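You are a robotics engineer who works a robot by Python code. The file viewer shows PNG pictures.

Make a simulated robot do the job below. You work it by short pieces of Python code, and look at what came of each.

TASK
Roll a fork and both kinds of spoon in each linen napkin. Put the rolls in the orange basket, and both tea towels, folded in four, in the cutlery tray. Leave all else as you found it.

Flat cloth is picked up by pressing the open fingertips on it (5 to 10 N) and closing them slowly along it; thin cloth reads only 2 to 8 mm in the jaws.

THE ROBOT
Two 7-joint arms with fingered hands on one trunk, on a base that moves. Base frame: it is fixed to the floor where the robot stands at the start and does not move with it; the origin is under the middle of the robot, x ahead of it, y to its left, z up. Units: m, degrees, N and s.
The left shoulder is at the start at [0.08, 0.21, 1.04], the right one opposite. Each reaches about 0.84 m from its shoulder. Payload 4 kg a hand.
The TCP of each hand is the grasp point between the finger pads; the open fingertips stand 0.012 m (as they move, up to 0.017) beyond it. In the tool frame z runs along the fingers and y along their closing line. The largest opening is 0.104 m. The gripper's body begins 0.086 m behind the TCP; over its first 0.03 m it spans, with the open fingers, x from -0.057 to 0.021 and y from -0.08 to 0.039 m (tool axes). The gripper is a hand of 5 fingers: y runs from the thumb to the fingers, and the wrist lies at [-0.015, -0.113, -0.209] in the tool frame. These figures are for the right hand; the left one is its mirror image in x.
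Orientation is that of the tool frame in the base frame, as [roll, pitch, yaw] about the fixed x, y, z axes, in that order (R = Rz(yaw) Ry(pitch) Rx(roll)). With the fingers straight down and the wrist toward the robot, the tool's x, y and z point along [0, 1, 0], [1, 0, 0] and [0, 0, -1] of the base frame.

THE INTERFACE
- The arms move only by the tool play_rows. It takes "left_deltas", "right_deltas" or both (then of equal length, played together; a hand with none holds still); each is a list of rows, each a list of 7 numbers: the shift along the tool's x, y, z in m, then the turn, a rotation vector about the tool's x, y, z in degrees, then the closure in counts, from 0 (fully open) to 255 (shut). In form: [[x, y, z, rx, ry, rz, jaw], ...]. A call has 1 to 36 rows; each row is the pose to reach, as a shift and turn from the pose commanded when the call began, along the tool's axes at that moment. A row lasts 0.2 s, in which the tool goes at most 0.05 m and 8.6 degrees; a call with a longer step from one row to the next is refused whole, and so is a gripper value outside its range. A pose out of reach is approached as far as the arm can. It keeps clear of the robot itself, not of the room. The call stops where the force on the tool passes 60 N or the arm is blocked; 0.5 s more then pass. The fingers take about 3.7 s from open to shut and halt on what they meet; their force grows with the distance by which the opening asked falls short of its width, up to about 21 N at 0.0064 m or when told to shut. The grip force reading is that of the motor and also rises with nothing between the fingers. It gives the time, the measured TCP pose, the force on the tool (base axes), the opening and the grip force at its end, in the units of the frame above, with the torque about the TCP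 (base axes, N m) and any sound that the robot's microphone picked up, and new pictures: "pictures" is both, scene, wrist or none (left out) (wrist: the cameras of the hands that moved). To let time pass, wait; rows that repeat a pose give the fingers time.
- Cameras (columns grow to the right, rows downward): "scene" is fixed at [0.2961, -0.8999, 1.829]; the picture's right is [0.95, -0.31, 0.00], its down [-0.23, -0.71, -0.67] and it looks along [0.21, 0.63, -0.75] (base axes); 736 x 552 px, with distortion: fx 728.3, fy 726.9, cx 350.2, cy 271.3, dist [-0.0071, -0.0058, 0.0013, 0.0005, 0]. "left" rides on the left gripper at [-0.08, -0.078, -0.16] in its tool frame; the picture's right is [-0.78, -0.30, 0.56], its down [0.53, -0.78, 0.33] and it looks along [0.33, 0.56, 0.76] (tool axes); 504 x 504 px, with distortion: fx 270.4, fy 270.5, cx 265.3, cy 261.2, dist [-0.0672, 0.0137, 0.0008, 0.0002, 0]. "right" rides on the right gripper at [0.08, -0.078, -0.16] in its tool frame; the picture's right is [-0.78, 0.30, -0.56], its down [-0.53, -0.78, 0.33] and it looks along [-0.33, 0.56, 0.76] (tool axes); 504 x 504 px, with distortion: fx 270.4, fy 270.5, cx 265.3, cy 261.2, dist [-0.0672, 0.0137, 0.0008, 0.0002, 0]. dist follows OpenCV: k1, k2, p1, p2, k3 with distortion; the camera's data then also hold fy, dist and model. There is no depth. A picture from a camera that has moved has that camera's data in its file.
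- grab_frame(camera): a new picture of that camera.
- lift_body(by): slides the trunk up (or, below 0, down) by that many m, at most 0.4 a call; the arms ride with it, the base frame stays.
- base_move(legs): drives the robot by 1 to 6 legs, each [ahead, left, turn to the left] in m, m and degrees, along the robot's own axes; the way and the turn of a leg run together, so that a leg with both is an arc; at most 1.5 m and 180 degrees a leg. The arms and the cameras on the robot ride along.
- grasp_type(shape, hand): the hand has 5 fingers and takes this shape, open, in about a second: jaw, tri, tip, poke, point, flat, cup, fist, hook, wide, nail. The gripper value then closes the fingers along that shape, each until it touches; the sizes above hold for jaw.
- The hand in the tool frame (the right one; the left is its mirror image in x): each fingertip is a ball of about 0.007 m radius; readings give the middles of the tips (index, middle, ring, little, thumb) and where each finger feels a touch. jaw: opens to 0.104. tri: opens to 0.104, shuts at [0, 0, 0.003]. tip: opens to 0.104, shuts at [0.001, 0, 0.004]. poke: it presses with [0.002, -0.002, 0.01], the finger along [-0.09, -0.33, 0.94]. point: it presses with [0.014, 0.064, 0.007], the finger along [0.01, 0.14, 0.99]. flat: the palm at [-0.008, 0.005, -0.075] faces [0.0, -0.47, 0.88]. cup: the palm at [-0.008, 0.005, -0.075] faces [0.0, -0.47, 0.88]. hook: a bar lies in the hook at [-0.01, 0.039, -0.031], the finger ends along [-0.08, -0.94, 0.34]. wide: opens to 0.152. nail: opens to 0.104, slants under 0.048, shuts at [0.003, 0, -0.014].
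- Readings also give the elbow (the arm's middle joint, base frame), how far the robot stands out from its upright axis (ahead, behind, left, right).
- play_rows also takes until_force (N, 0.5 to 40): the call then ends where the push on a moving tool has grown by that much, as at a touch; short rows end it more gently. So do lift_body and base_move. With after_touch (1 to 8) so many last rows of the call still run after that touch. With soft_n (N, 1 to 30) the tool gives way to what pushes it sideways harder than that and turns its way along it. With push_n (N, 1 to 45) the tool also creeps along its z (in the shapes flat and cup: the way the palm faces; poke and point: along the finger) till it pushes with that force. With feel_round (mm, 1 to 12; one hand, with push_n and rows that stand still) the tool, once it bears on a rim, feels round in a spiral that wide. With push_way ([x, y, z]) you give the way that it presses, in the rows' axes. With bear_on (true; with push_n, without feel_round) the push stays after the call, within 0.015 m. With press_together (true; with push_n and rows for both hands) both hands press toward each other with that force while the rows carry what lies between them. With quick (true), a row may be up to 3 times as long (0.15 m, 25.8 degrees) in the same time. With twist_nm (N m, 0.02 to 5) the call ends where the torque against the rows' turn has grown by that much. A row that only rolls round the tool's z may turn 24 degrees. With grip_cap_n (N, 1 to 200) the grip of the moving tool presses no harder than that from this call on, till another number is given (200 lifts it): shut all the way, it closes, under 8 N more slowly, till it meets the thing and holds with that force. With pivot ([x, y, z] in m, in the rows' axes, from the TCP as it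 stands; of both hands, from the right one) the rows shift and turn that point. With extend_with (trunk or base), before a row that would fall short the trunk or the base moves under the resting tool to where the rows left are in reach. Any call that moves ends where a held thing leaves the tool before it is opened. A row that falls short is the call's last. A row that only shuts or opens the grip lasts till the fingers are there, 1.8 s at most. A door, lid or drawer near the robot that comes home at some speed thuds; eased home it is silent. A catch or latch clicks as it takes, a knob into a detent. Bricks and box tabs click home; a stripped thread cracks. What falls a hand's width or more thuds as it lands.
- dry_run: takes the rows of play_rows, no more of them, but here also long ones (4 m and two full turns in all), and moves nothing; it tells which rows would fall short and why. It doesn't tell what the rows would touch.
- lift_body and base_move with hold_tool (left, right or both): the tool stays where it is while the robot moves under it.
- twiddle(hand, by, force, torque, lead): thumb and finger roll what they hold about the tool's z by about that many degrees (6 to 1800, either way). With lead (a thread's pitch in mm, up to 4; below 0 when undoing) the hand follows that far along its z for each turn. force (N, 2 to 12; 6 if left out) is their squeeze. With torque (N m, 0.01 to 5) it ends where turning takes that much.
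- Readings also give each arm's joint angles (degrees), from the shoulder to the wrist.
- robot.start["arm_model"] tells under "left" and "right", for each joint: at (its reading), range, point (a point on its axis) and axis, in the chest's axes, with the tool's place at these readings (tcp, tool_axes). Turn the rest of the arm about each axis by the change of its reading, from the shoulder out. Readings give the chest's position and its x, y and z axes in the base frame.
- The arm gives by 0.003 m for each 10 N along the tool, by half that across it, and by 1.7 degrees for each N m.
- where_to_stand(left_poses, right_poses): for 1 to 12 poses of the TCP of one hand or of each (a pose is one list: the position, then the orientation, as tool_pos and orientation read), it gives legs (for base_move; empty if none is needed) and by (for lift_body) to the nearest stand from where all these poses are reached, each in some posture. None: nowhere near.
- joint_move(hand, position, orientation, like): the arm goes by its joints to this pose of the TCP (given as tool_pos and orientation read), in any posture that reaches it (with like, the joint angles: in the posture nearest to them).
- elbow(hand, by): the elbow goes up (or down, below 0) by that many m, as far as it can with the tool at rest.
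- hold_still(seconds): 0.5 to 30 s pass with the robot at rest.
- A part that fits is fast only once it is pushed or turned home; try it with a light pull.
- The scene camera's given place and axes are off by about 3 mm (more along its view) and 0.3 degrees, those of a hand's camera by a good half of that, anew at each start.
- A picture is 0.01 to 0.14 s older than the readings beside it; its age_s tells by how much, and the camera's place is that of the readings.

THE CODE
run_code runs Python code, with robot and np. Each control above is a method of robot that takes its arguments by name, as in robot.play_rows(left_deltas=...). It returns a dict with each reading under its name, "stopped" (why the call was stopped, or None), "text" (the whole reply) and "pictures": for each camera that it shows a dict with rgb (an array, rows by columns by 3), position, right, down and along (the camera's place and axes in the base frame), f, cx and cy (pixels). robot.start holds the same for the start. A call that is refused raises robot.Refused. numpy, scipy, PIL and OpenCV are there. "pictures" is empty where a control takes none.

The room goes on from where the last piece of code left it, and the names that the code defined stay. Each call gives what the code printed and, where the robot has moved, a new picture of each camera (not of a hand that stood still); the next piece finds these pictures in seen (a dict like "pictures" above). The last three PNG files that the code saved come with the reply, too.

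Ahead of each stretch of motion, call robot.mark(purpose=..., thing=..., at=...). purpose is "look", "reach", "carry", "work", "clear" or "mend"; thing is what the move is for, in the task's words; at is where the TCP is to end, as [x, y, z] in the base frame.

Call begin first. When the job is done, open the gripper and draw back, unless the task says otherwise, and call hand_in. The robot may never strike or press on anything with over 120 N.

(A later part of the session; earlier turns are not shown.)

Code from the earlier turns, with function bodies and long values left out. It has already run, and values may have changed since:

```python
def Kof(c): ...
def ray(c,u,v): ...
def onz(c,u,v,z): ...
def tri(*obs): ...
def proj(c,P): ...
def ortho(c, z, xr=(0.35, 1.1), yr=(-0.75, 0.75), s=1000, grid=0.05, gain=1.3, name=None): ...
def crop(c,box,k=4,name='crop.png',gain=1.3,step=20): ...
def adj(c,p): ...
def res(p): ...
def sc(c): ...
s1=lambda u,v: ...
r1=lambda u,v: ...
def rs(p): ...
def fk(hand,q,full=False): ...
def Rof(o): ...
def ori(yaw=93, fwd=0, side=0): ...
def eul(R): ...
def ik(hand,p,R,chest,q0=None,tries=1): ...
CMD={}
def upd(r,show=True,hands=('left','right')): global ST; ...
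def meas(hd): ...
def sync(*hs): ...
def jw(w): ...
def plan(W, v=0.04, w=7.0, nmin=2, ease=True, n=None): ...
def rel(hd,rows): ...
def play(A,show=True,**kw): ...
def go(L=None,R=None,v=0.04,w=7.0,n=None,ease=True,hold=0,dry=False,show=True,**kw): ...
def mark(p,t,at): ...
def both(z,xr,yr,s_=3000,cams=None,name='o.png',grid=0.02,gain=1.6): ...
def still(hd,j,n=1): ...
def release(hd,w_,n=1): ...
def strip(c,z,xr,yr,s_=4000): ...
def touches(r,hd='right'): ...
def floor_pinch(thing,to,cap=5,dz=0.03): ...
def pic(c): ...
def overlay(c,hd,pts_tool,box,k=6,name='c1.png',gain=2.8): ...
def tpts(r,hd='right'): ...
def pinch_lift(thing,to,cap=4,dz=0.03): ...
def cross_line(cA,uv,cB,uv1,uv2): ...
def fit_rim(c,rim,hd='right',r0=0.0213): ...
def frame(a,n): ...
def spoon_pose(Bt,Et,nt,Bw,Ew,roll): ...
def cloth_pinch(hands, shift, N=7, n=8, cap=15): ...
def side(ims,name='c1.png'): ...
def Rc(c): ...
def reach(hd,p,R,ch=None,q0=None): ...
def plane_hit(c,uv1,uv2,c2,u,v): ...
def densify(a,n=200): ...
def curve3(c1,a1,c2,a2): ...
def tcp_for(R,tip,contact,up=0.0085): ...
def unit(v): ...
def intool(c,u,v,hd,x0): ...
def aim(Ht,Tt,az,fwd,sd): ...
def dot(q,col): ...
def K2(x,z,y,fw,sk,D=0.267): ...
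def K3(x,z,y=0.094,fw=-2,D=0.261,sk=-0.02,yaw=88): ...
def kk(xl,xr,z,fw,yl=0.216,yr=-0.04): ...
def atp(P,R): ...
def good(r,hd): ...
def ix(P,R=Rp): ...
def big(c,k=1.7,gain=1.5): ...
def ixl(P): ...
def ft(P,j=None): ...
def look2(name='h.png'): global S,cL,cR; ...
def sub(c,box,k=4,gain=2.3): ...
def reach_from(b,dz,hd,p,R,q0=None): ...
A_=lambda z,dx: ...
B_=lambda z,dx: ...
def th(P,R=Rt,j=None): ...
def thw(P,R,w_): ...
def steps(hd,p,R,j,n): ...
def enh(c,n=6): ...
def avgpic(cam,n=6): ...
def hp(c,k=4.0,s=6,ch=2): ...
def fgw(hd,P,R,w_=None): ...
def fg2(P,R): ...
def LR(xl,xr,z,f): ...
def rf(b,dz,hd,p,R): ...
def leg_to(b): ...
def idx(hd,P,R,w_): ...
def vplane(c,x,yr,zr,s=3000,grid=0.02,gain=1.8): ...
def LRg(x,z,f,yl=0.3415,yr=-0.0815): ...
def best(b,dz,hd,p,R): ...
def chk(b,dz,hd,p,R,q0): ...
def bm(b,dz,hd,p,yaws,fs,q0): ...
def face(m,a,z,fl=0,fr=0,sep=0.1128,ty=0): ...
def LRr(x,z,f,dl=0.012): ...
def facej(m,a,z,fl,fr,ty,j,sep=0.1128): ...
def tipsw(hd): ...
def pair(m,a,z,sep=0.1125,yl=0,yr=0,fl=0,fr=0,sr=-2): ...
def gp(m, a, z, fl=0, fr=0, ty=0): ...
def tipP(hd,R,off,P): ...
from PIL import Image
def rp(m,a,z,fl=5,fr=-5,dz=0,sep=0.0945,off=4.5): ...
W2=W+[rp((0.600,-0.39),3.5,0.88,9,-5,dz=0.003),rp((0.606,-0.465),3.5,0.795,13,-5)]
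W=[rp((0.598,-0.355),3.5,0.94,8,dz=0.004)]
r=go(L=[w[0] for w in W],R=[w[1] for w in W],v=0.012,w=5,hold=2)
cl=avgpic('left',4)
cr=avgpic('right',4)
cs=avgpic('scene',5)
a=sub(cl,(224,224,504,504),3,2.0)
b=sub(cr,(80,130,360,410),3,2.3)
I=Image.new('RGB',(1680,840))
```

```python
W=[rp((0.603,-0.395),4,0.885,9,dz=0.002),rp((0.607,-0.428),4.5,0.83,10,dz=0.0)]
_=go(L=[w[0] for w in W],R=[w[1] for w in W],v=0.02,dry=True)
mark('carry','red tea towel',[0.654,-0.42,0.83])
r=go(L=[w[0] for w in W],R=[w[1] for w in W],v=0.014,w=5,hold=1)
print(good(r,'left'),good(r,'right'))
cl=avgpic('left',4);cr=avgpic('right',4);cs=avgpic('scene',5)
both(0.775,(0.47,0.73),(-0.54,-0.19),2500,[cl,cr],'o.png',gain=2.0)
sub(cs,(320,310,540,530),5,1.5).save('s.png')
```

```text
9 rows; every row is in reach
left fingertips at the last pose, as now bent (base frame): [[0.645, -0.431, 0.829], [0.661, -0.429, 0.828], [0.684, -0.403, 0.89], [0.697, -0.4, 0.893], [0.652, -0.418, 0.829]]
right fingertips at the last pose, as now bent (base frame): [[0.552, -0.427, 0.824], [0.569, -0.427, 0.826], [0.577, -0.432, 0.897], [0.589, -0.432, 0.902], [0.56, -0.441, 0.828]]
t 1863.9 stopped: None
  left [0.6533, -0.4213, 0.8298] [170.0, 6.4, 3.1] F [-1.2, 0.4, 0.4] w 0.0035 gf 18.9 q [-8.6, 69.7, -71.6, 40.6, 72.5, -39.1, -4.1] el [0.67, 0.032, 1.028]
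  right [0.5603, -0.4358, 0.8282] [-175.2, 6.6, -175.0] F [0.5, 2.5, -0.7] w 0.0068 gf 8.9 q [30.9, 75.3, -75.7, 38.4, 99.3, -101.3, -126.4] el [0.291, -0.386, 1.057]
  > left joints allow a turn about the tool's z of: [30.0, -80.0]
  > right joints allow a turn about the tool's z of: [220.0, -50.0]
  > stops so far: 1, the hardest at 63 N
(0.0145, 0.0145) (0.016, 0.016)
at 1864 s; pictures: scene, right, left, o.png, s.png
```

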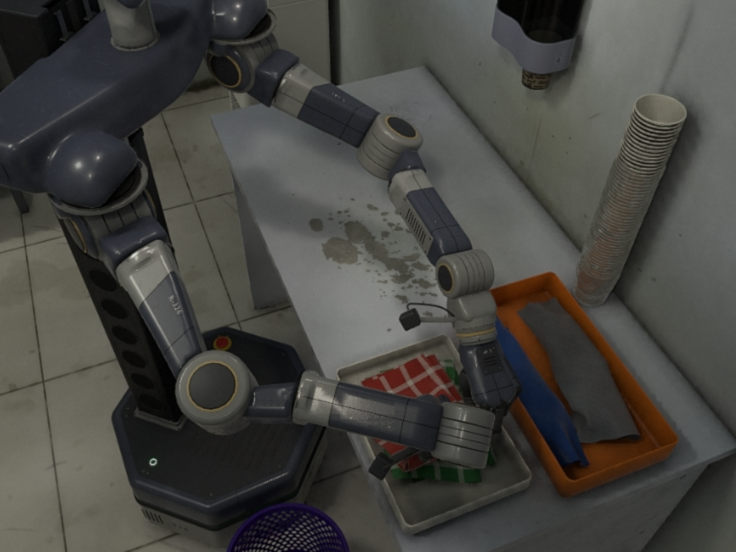

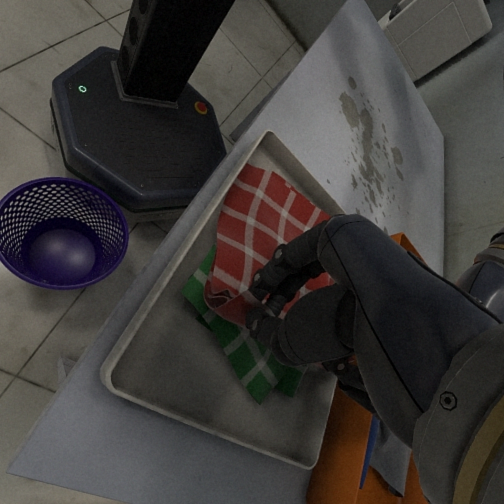

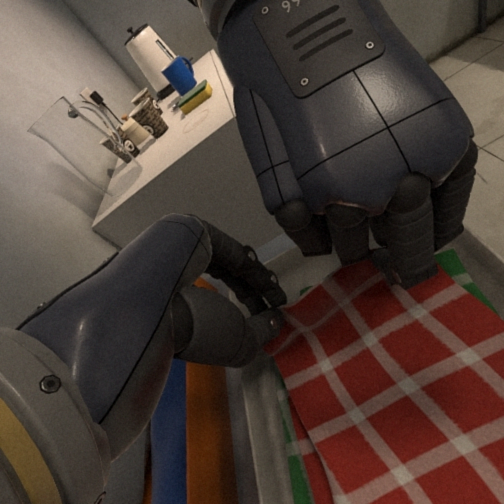

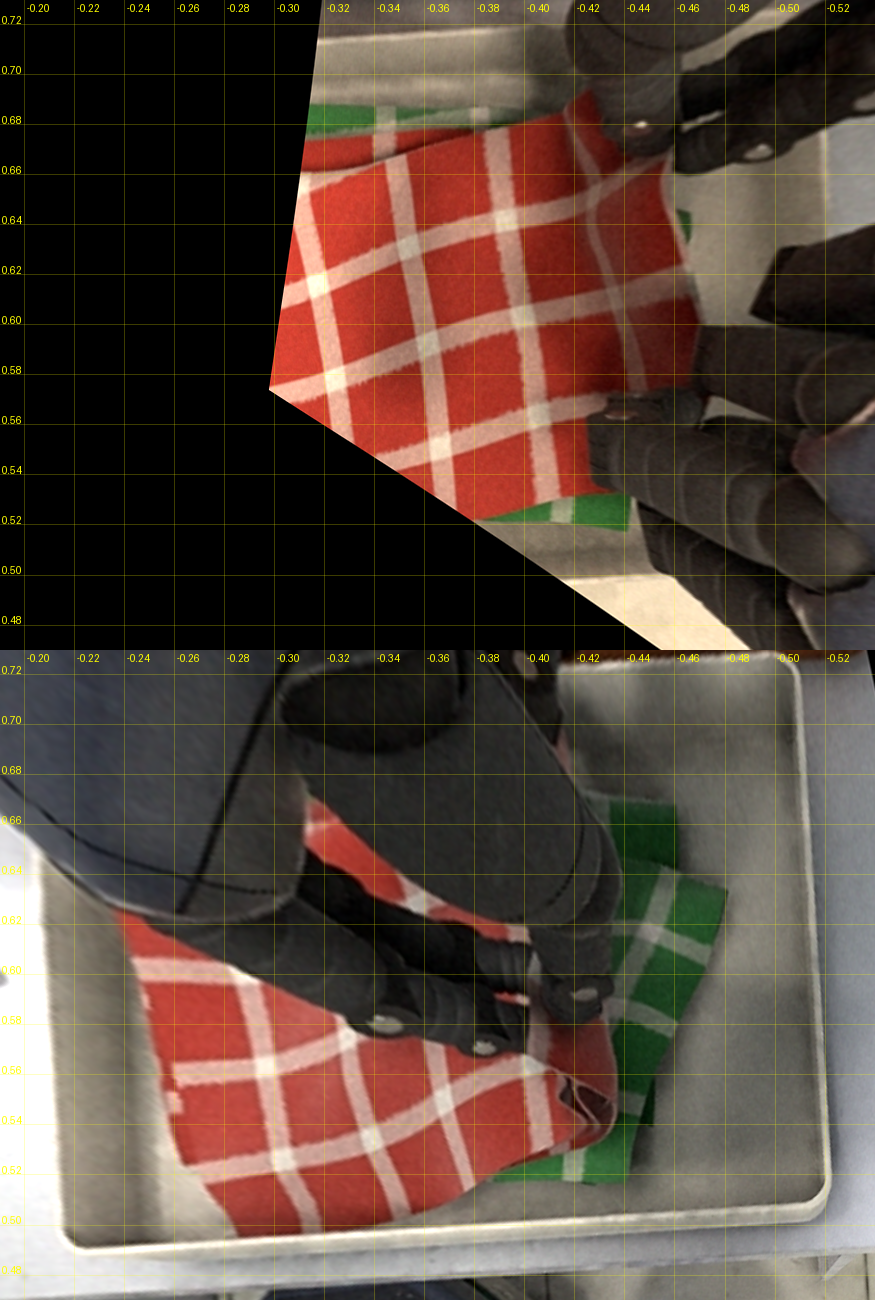

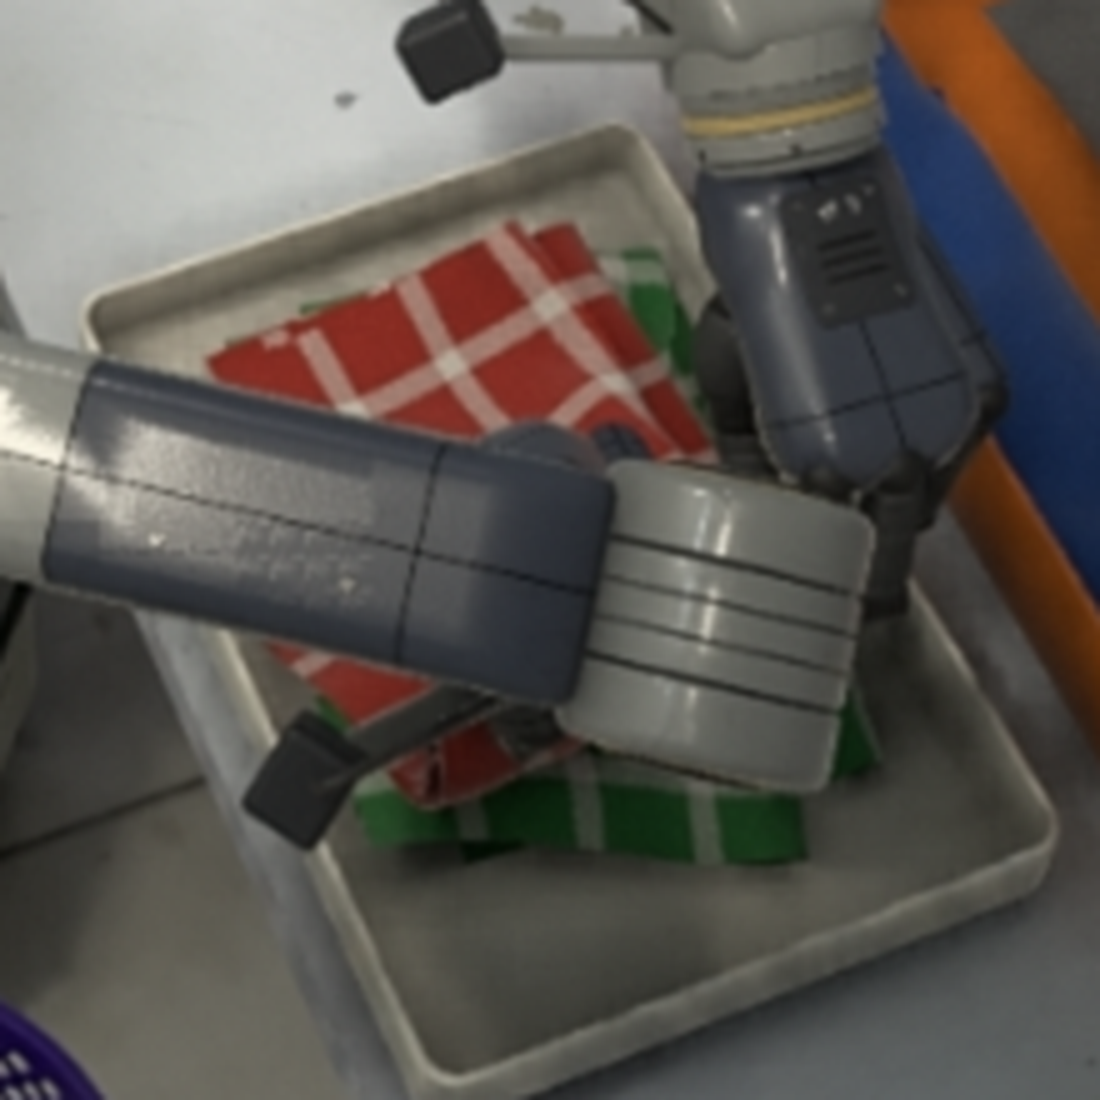

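```python
W=[rp((0.612,-0.458),5,0.794,13,-5,dz=-0.001)]
r=go(L=[w[0] for w in W],R=[w[1] for w in W],v=0.02,dry=True)
if 'every row is in reach' in r['text']:
    mark('carry','red tea towel',[0.659,-0.45,0.794])
    r=go(L=[w[0] for w in W],R=[w[1] for w in W],v=0.012,w=5,hold=1)
    print(good(r,'left'),good(r,'right'));print(tipsw('left'),tipsw('right'))
    cl=avgpic('left',4);cr=avgpic('right',4);cs=avgpic('scene',5)
    a=sub(cl,(224,224,504,504),3,2.0);b=sub(cr,(120,130,400,410),3,2.3)
    I=Image.new('RGB',(1680,840));I.paste(a,(0,0));I.paste(b,(840,0));I.save('o.png')
    sub(cs,(320,310,540,530),5,1.5).save('s.png')
```

```text
5 rows; every row is in reach
left fingertips at the last pose, as now bent (base frame): [[0.651, -0.461, 0.793], [0.666, -0.459, 0.792], [0.689, -0.429, 0.853], [0.701, -0.426, 0.856], [0.657, -0.448, 0.792]]
right fingertips at the last pose, as now bent (base frame): [[0.556, -0.458, 0.788], [0.573, -0.457, 0.79], [0.582, -0.462, 0.861], [0.593, -0.462, 0.867], [0.564, -0.471, 0.792]]
t 1865.5 stopped: None
  left [0.6582, -0.4513, 0.7932] [167.1, 6.4, 3.0] F [-2.5, 0.2, 0.8] w 0.0033 gf 18.6 q [-18.1, 68.0, -64.2, 22.9, 80.9, -31.8, -21.3] el [0.632, 0.003, 1.017]
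  right [0.5654, -0.4667, 0.7929] [-175.0, 6.4, -174.5] F [1.6, 1.3, -1.6] w 0.0044 gf 8.1 q [22.2, 75.5, -75.6, 17.4, 97.4, -100.7, -140.1] el [0.333, -0.37, 1.058]
  > left joints allow a turn about the tool's z of: [0.0, 0.0]
  > right joints allow a turn about the tool's z of: [300.0, -30.0]
  > stops so far: 1, the hardest at 63 N
(0.0145, 0.0145) (0.0157, 0.0157)
[[0.6511, -0.4621, 0.792], [0.6668, -0.4597, 0.791], [0.6567, -0.4488, 0.7911]] [[0.5573, -0.4601, 0.7869], [0.574, -0.4579, 0.7891], [0.5653, -0.4728, 0.7912]]
at 1866 s; pictures: scene, right, left, o.png, s.png
```

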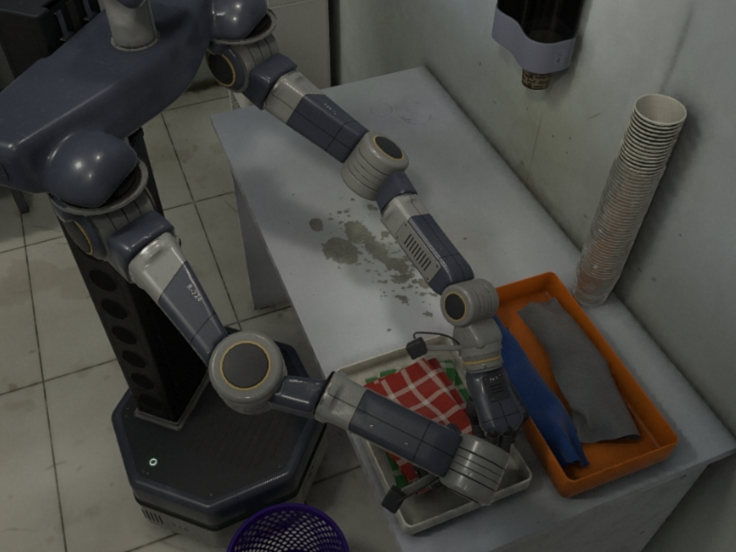

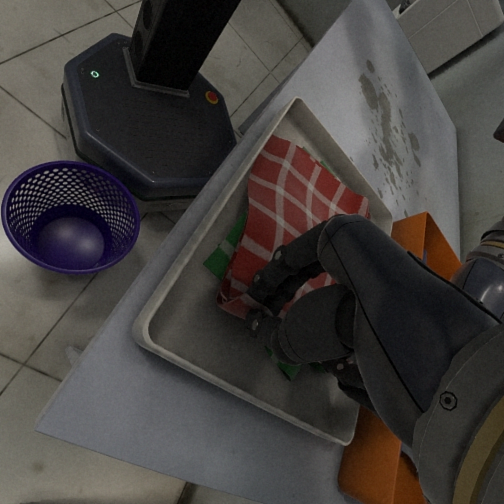

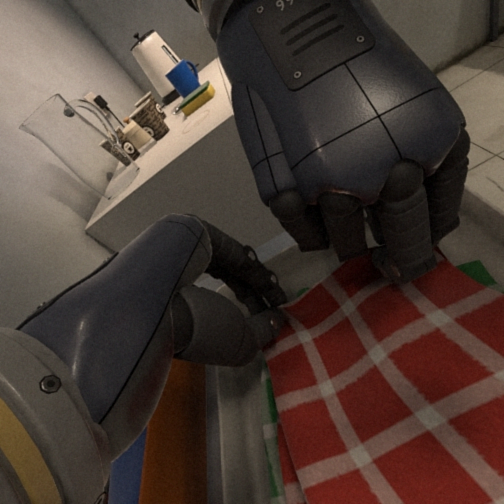

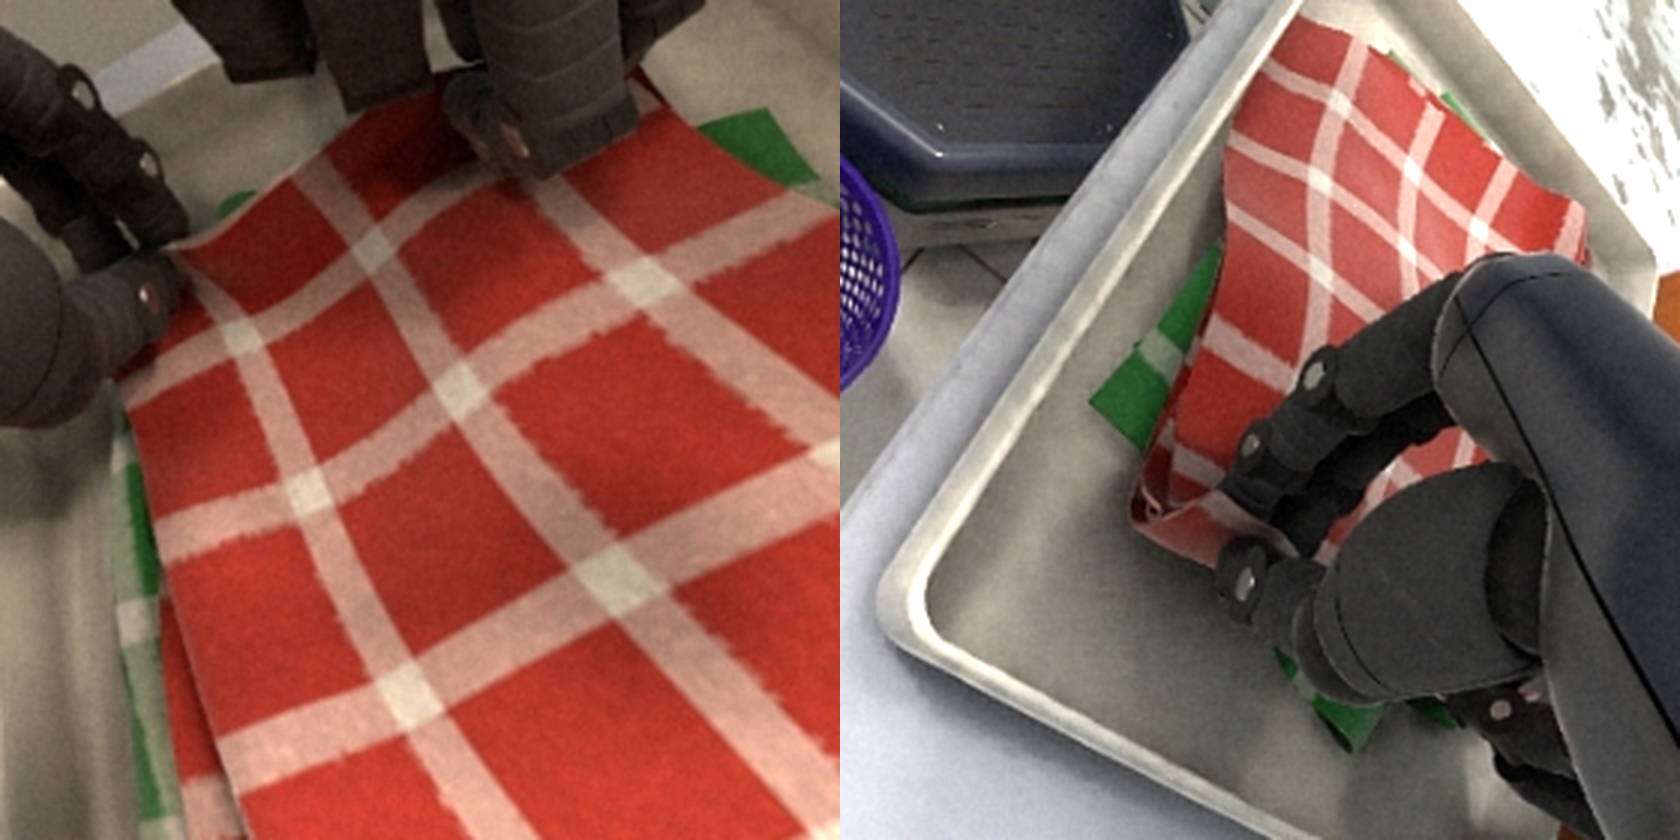

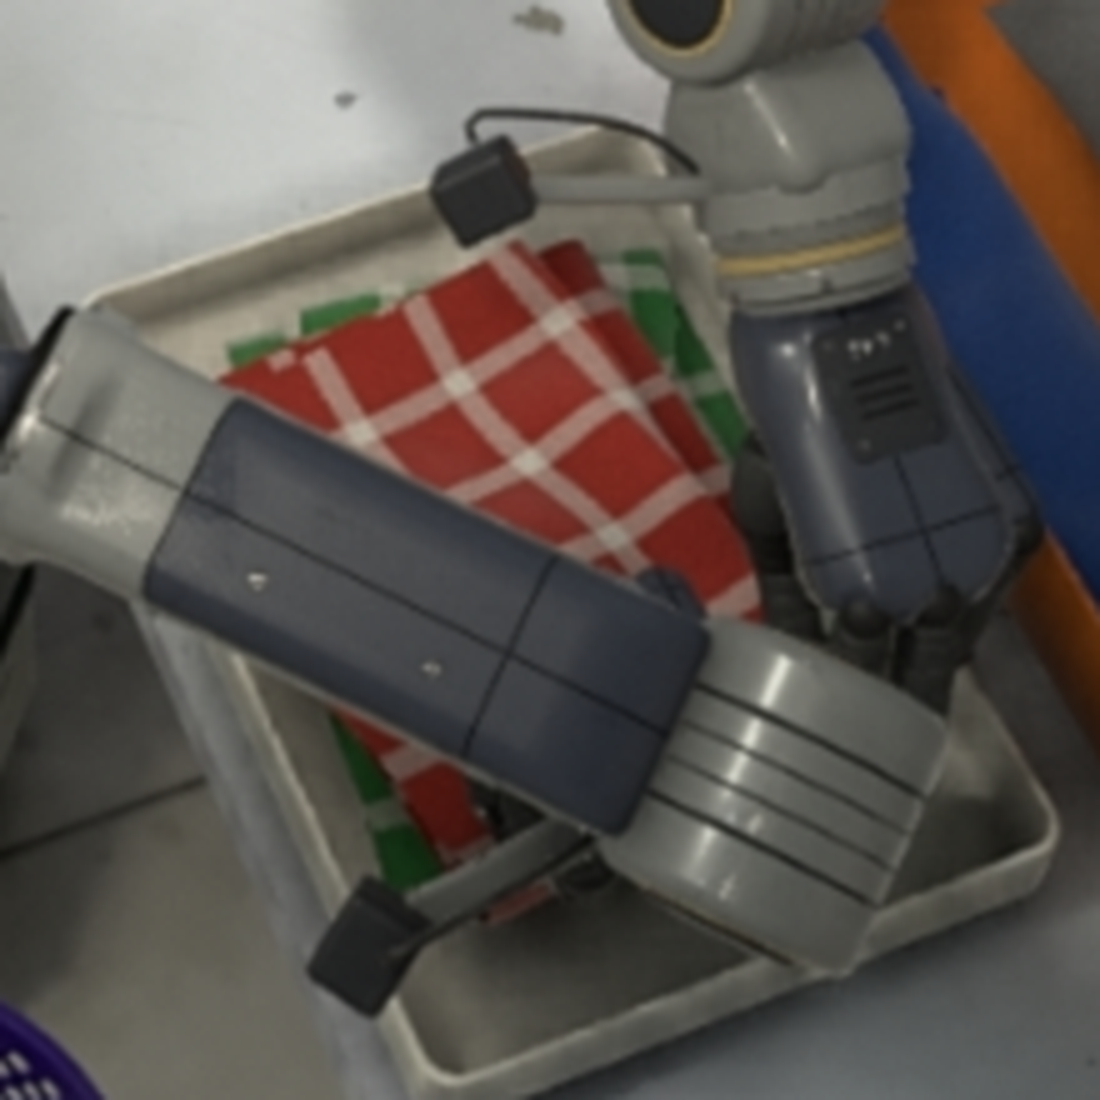

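```python
pL,RL=CMD['left'];pR,RR=CMD['right']
L=[(pL+[0,0,0.04],RL,jw(0.042)),(pL+[0.005,0.05,0.10],ori(3,10,-5),jw(0.042))]
R=[(pR+[0,0,0.04],RR,jw(0.042)),(pR+[-0.02,0.03,0.10],ori(178,-5,-5),jw(0.042))]
r=go(L=L,R=R,v=0.015,dry=True)
if 'every row is in reach' in r['text']:
    mark('clear','red tea towel',(pL+[0.005,0.05,0.10]))
    r=play({'left':[(pL,RL,jw(0.02)),(pL,RL,jw(0.042))],'right':[(pR,RR,jw(0.02)),(pR,RR,jw(0.042))]},show=False)
    r=go(L=L,R=R,v=0.015,w=5,hold=1)
    cl=avgpic('left',4);cr=avgpic('right',4);cs=avgpic('scene',5)
    both(0.775,(0.47,0.73),(-0.54,-0.19),2500,[cl,cr],'o.png',gain=2.0)
    sub(cs,(320,310,540,530),5,1.5).save('s.png')
```

```text
13 rows; every row is in reach
left fingertips at the last pose, as now bent (base frame): [[0.655, -0.41, 0.892], [0.671, -0.409, 0.892], [0.692, -0.383, 0.955], [0.705, -0.381, 0.958], [0.662, -0.398, 0.892]]
right fingertips at the last pose, as now bent (base frame): [[0.538, -0.428, 0.887], [0.555, -0.428, 0.889], [0.565, -0.434, 0.961], [0.577, -0.435, 0.966], [0.544, -0.442, 0.891]]
t 1870.8 stopped: None
  left [0.6631, -0.4008, 0.8938] [169.9, 4.6, 2.1] F [-1.6, 1.7, 0.8] w 0.0431 gf 0.0 q [-1.9, 75.1, -73.5, 51.7, 71.6, -45.9, 1.5] el [0.698, 0.051, 1.056]
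  right [0.546, -0.4355, 0.8926] [-175.0, 4.6, 178.3] F [-1.2, 0.3, -1.0] w 0.04 gf 0.0 q [35.9, 79.9, -72.8, 47.1, 102.1, -105.0, -113.2] el [0.269, -0.398, 1.08]
  > left joints allow a turn about the tool's z of: [40.0, -100.0]
  > right joints allow a turn about the tool's z of: [260.0, -60.0]
  > stops so far: 1, the hardest at 63 N
at 1871 s; pictures: scene, right, left, o.png, s.png
```

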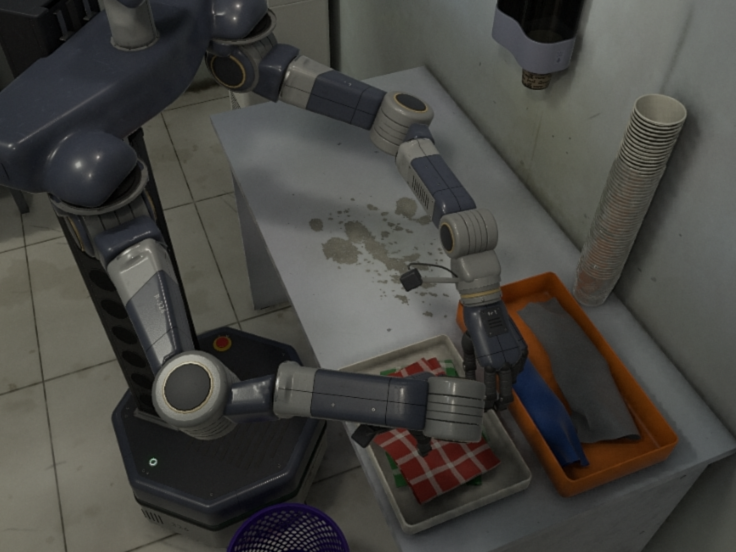

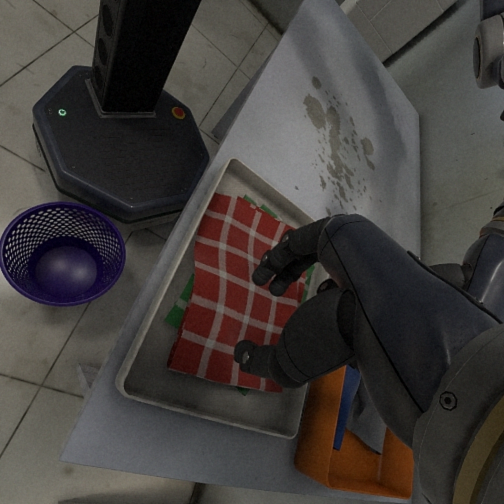

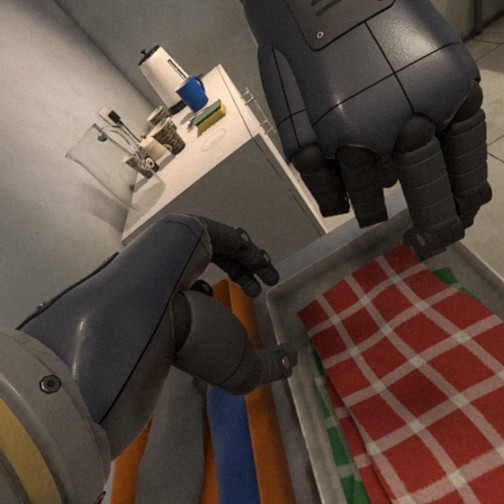

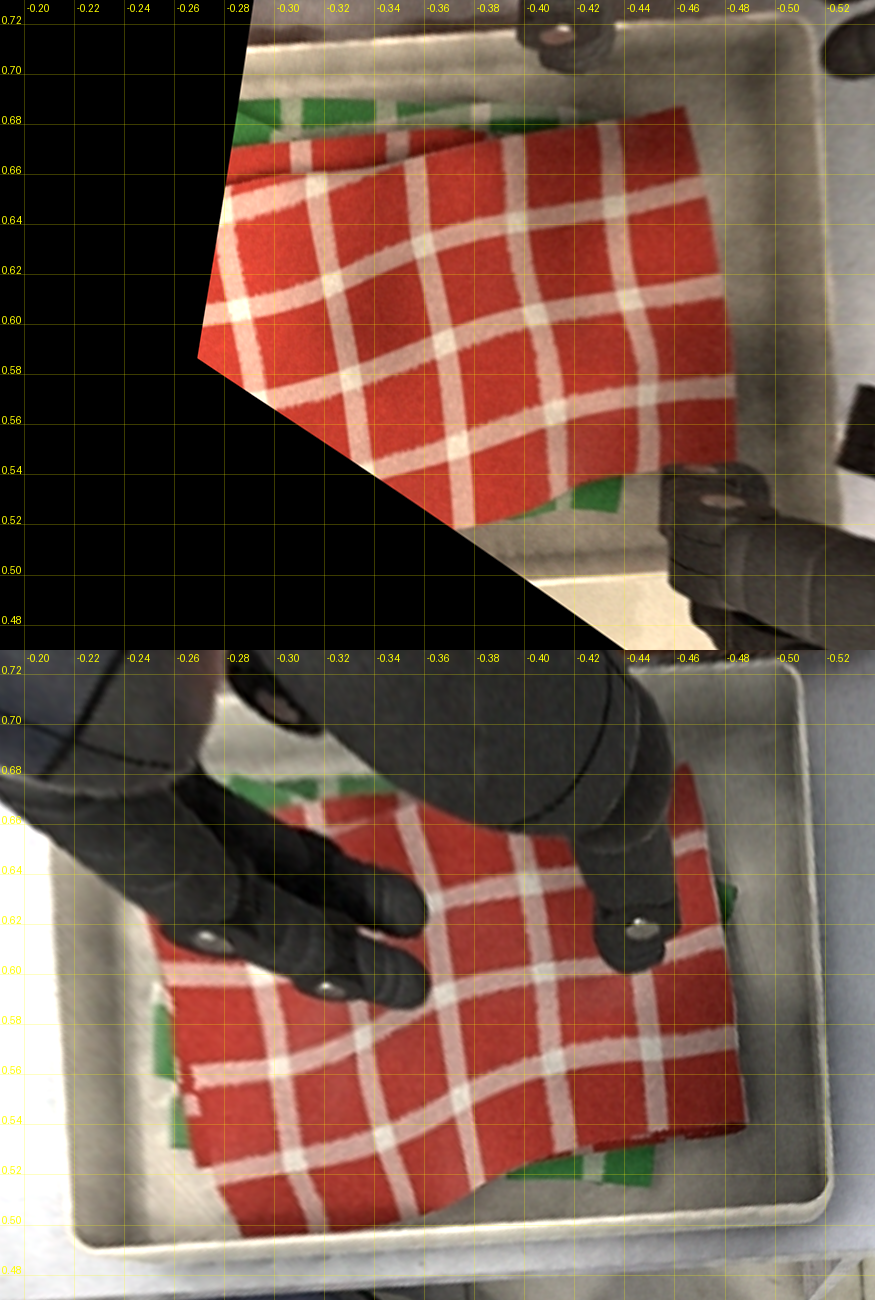

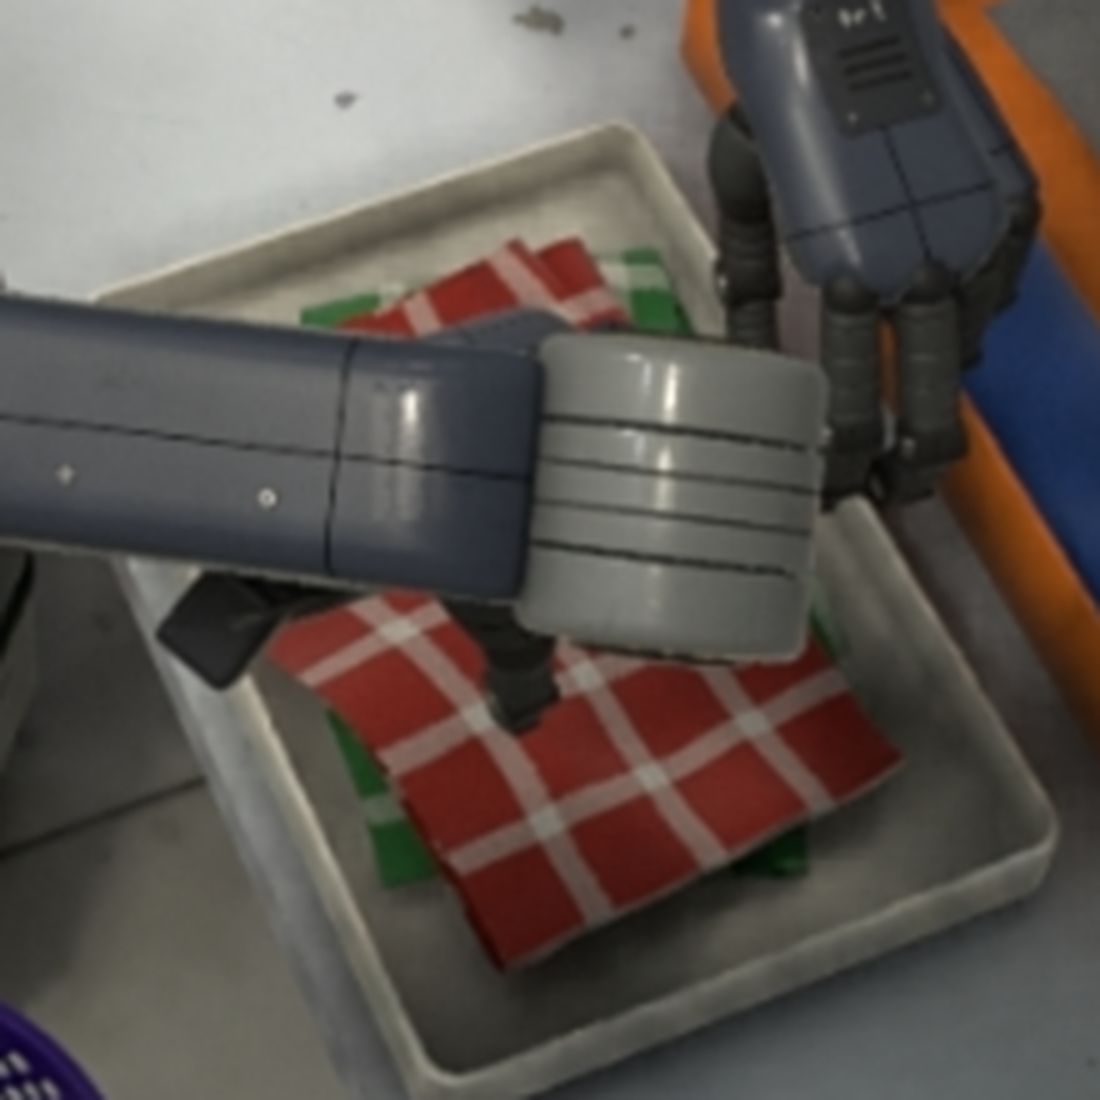

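```python
L=[([0.68,-0.28,0.94],ori(0,8,-3),jw(0.06)),([0.72,-0.10,0.96],ori(-5,5,0),jw(0.09))]
R=[([0.53,-0.36,0.94],ori(160,-3,-3),jw(0.06)),([0.50,-0.15,0.96],ori(120,0,0),jw(0.09))]
r=go(L=L,R=R,v=0.035,dry=True)
if 'every row is in reach' in r['text']:
    mark('clear','red tea towel',[0.72,-0.10,0.96])
    r=go(L=L,R=R,v=0.035,w=7,hold=0)
    cl=avgpic('left',6);cr=avgpic('right',6);cs=avgpic('scene',8)
    sub(cs,(320,260,700,540),4,1.5).save('s.png')
    both(0.772,(0.46,1.02),(-0.58,-0.12),1600,[cs,cl],'o.png',gain=1.8)
```

```text
12 rows; every row is in reach
left fingertips at the last pose, as now bent (base frame): [[0.709, -0.128, 0.958], [0.727, -0.129, 0.958], [0.746, -0.091, 1.014], [0.758, -0.09, 1.021], [0.723, -0.072, 0.954]]
right fingertips at the last pose, as now bent (base frame): [[0.522, -0.129, 0.954], [0.531, -0.143, 0.954], [0.508, -0.174, 1.014], [0.514, -0.185, 1.019], [0.477, -0.164, 0.955]]
t 1874.4 stopped: None
  left [0.7206, -0.1003, 0.9595] [175.0, -0.2, -5.1] F [-1.1, 0.3, 1.0] w 0.0884 gf 0.1 q [52.3, 73.8, -72.1, 103.6, 84.9, -69.2, -10.9] el [0.736, 0.311, 1.049]
  right [0.5022, -0.15, 0.9575] [-179.8, -0.1, 119.9] F [-0.5, 0.9, -1.4] w 0.0906 gf 0.1 q [50.3, 76.5, -74.7, 126.8, 83.9, -73.5, 6.3] el [0.195, -0.401, 1.064]
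  > left joints allow a turn about the tool's z of: [160.0, -170.0]
  > right joints allow a turn about the tool's z of: [140.0, -190.0]
  > stops so far: 1, the hardest at 63 N
at 1874 s; pictures: scene, right, left, s.png, o.png
```

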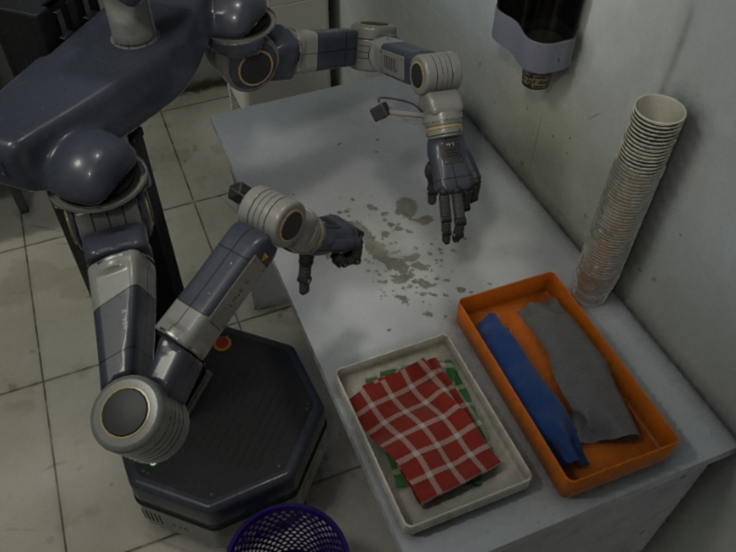

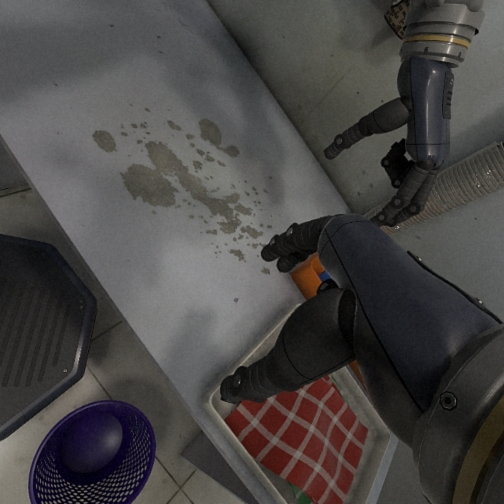

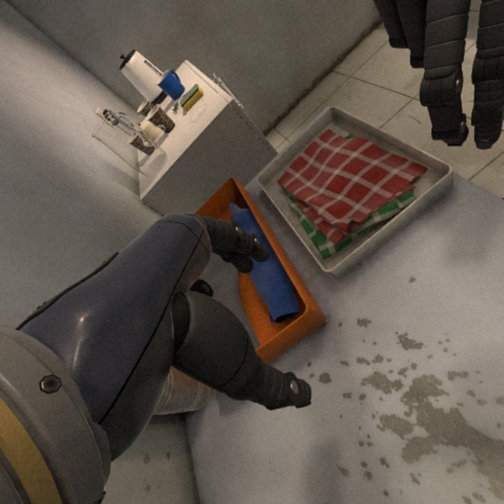

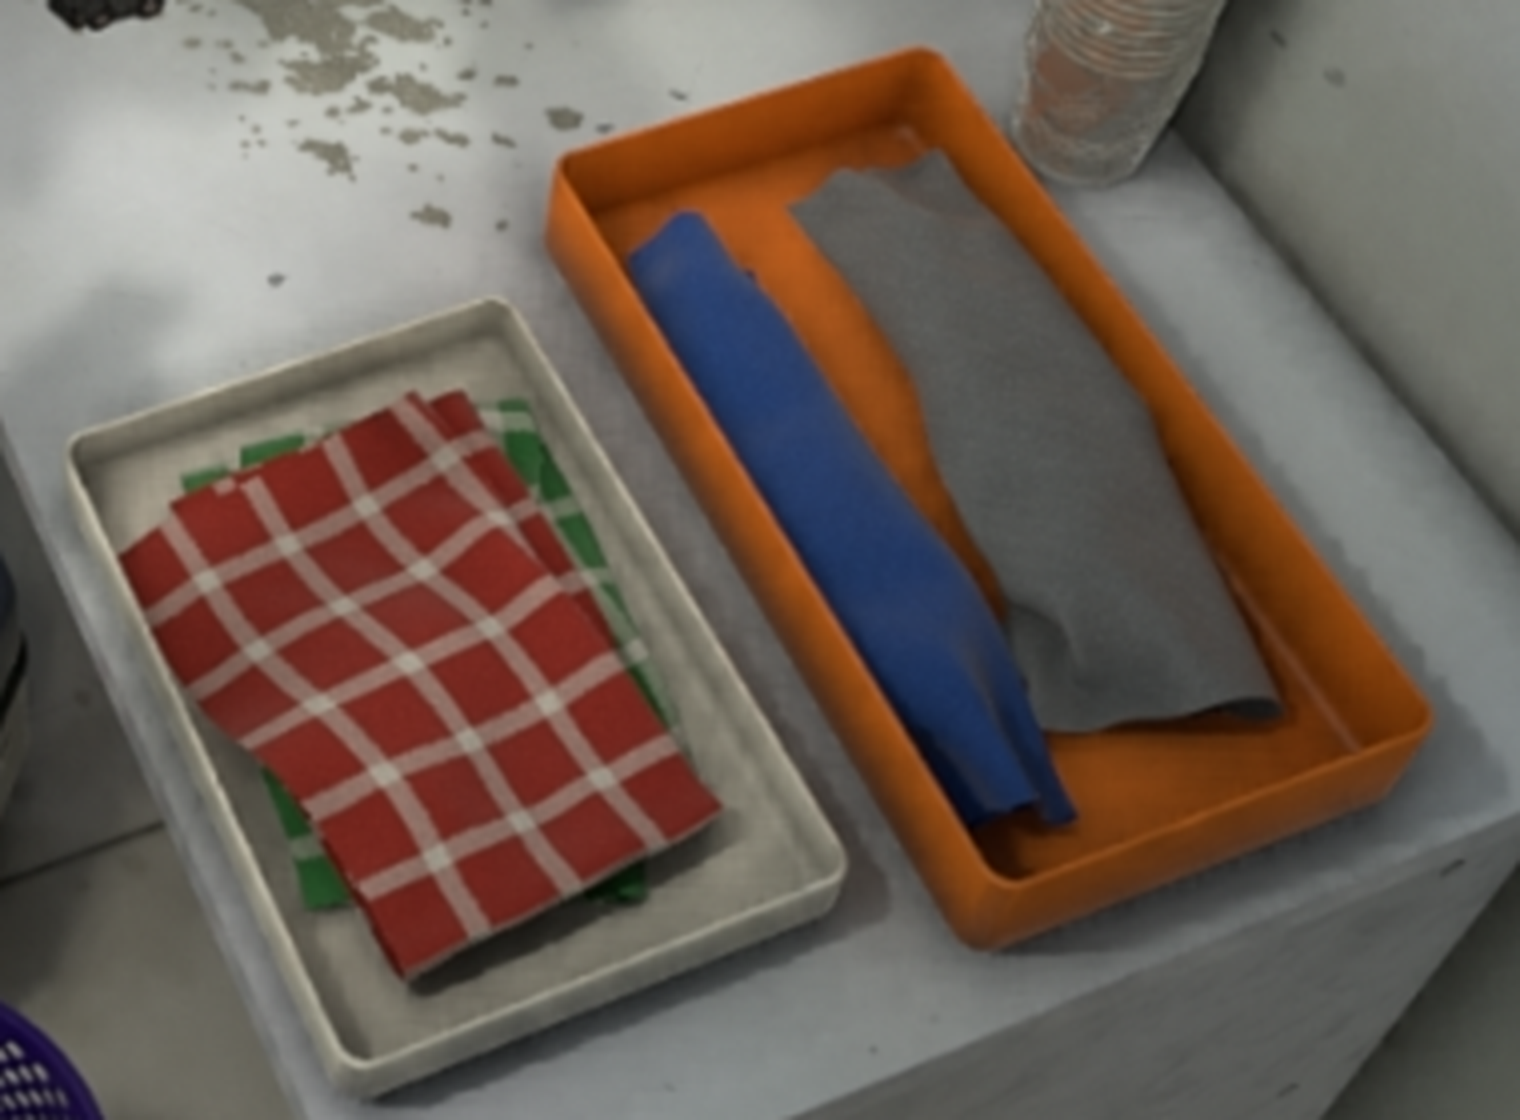

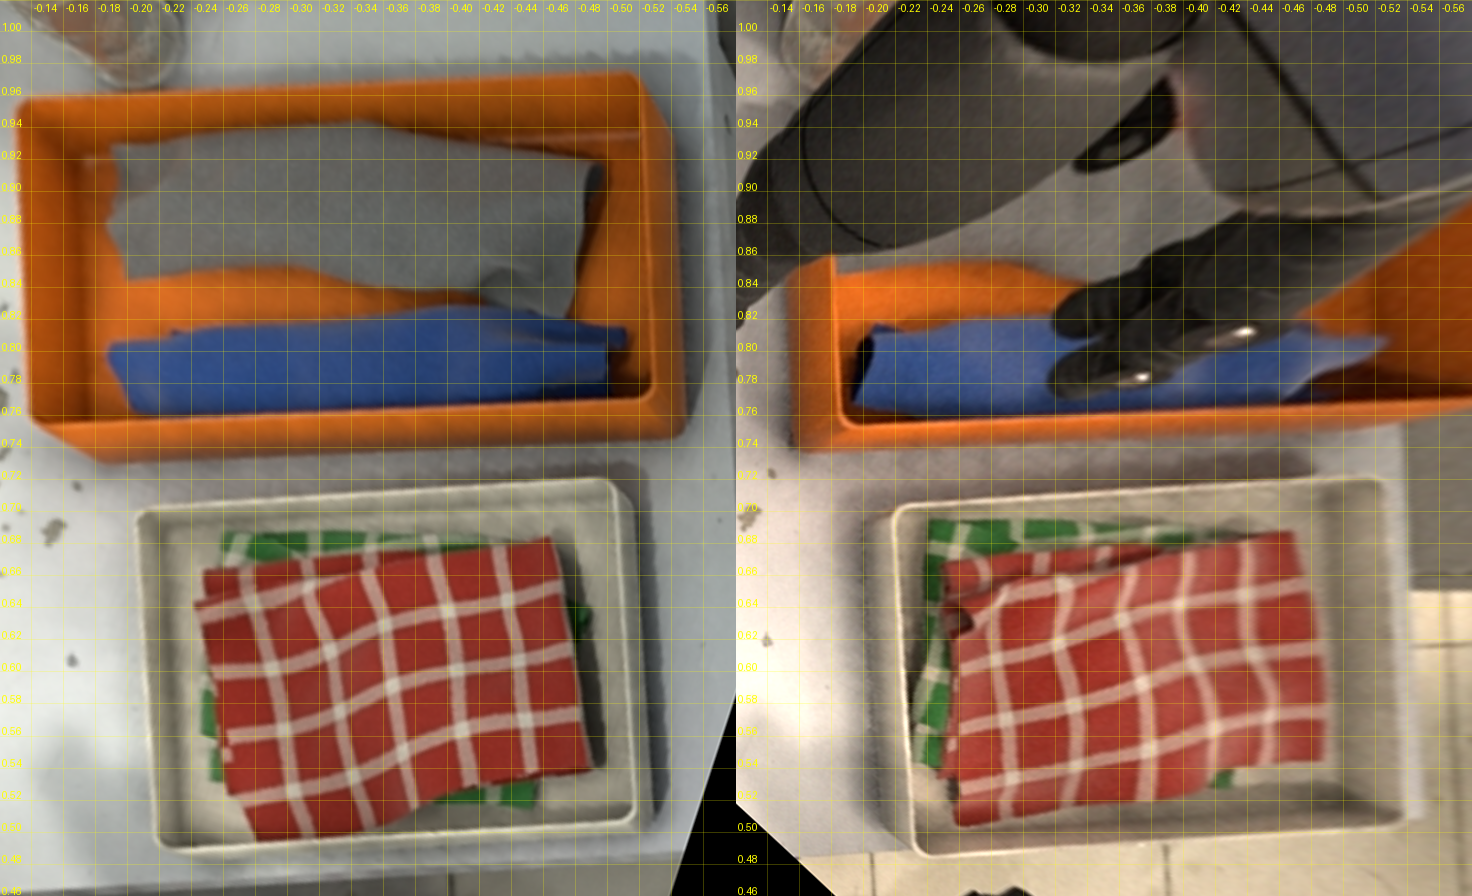

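```python
import linecache
print(go.__code__.co_filename, rp.__code__.co_filename)
ks=[k for k in linecache.cache if not k.startswith('/')]
print(len(ks),ks[:5],ks[-5:])
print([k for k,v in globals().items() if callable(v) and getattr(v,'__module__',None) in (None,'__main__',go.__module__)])
```

```text
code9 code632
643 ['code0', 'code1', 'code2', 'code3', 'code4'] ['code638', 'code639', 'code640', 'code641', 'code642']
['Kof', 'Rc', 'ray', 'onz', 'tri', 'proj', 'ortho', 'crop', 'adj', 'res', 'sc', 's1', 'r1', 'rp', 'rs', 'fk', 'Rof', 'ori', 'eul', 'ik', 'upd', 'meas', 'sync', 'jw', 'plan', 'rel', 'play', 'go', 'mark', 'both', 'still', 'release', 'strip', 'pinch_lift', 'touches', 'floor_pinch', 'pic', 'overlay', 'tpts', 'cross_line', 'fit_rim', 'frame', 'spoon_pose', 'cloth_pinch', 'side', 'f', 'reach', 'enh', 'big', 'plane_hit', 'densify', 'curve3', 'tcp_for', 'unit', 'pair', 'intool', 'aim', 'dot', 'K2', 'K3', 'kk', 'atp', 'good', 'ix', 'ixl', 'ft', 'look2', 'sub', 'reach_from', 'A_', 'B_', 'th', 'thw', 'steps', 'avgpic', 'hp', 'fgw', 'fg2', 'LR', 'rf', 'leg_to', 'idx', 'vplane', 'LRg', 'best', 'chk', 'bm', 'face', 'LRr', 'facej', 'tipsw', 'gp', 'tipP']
at 1874 s; pictures: none, as the robot has not moved
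```

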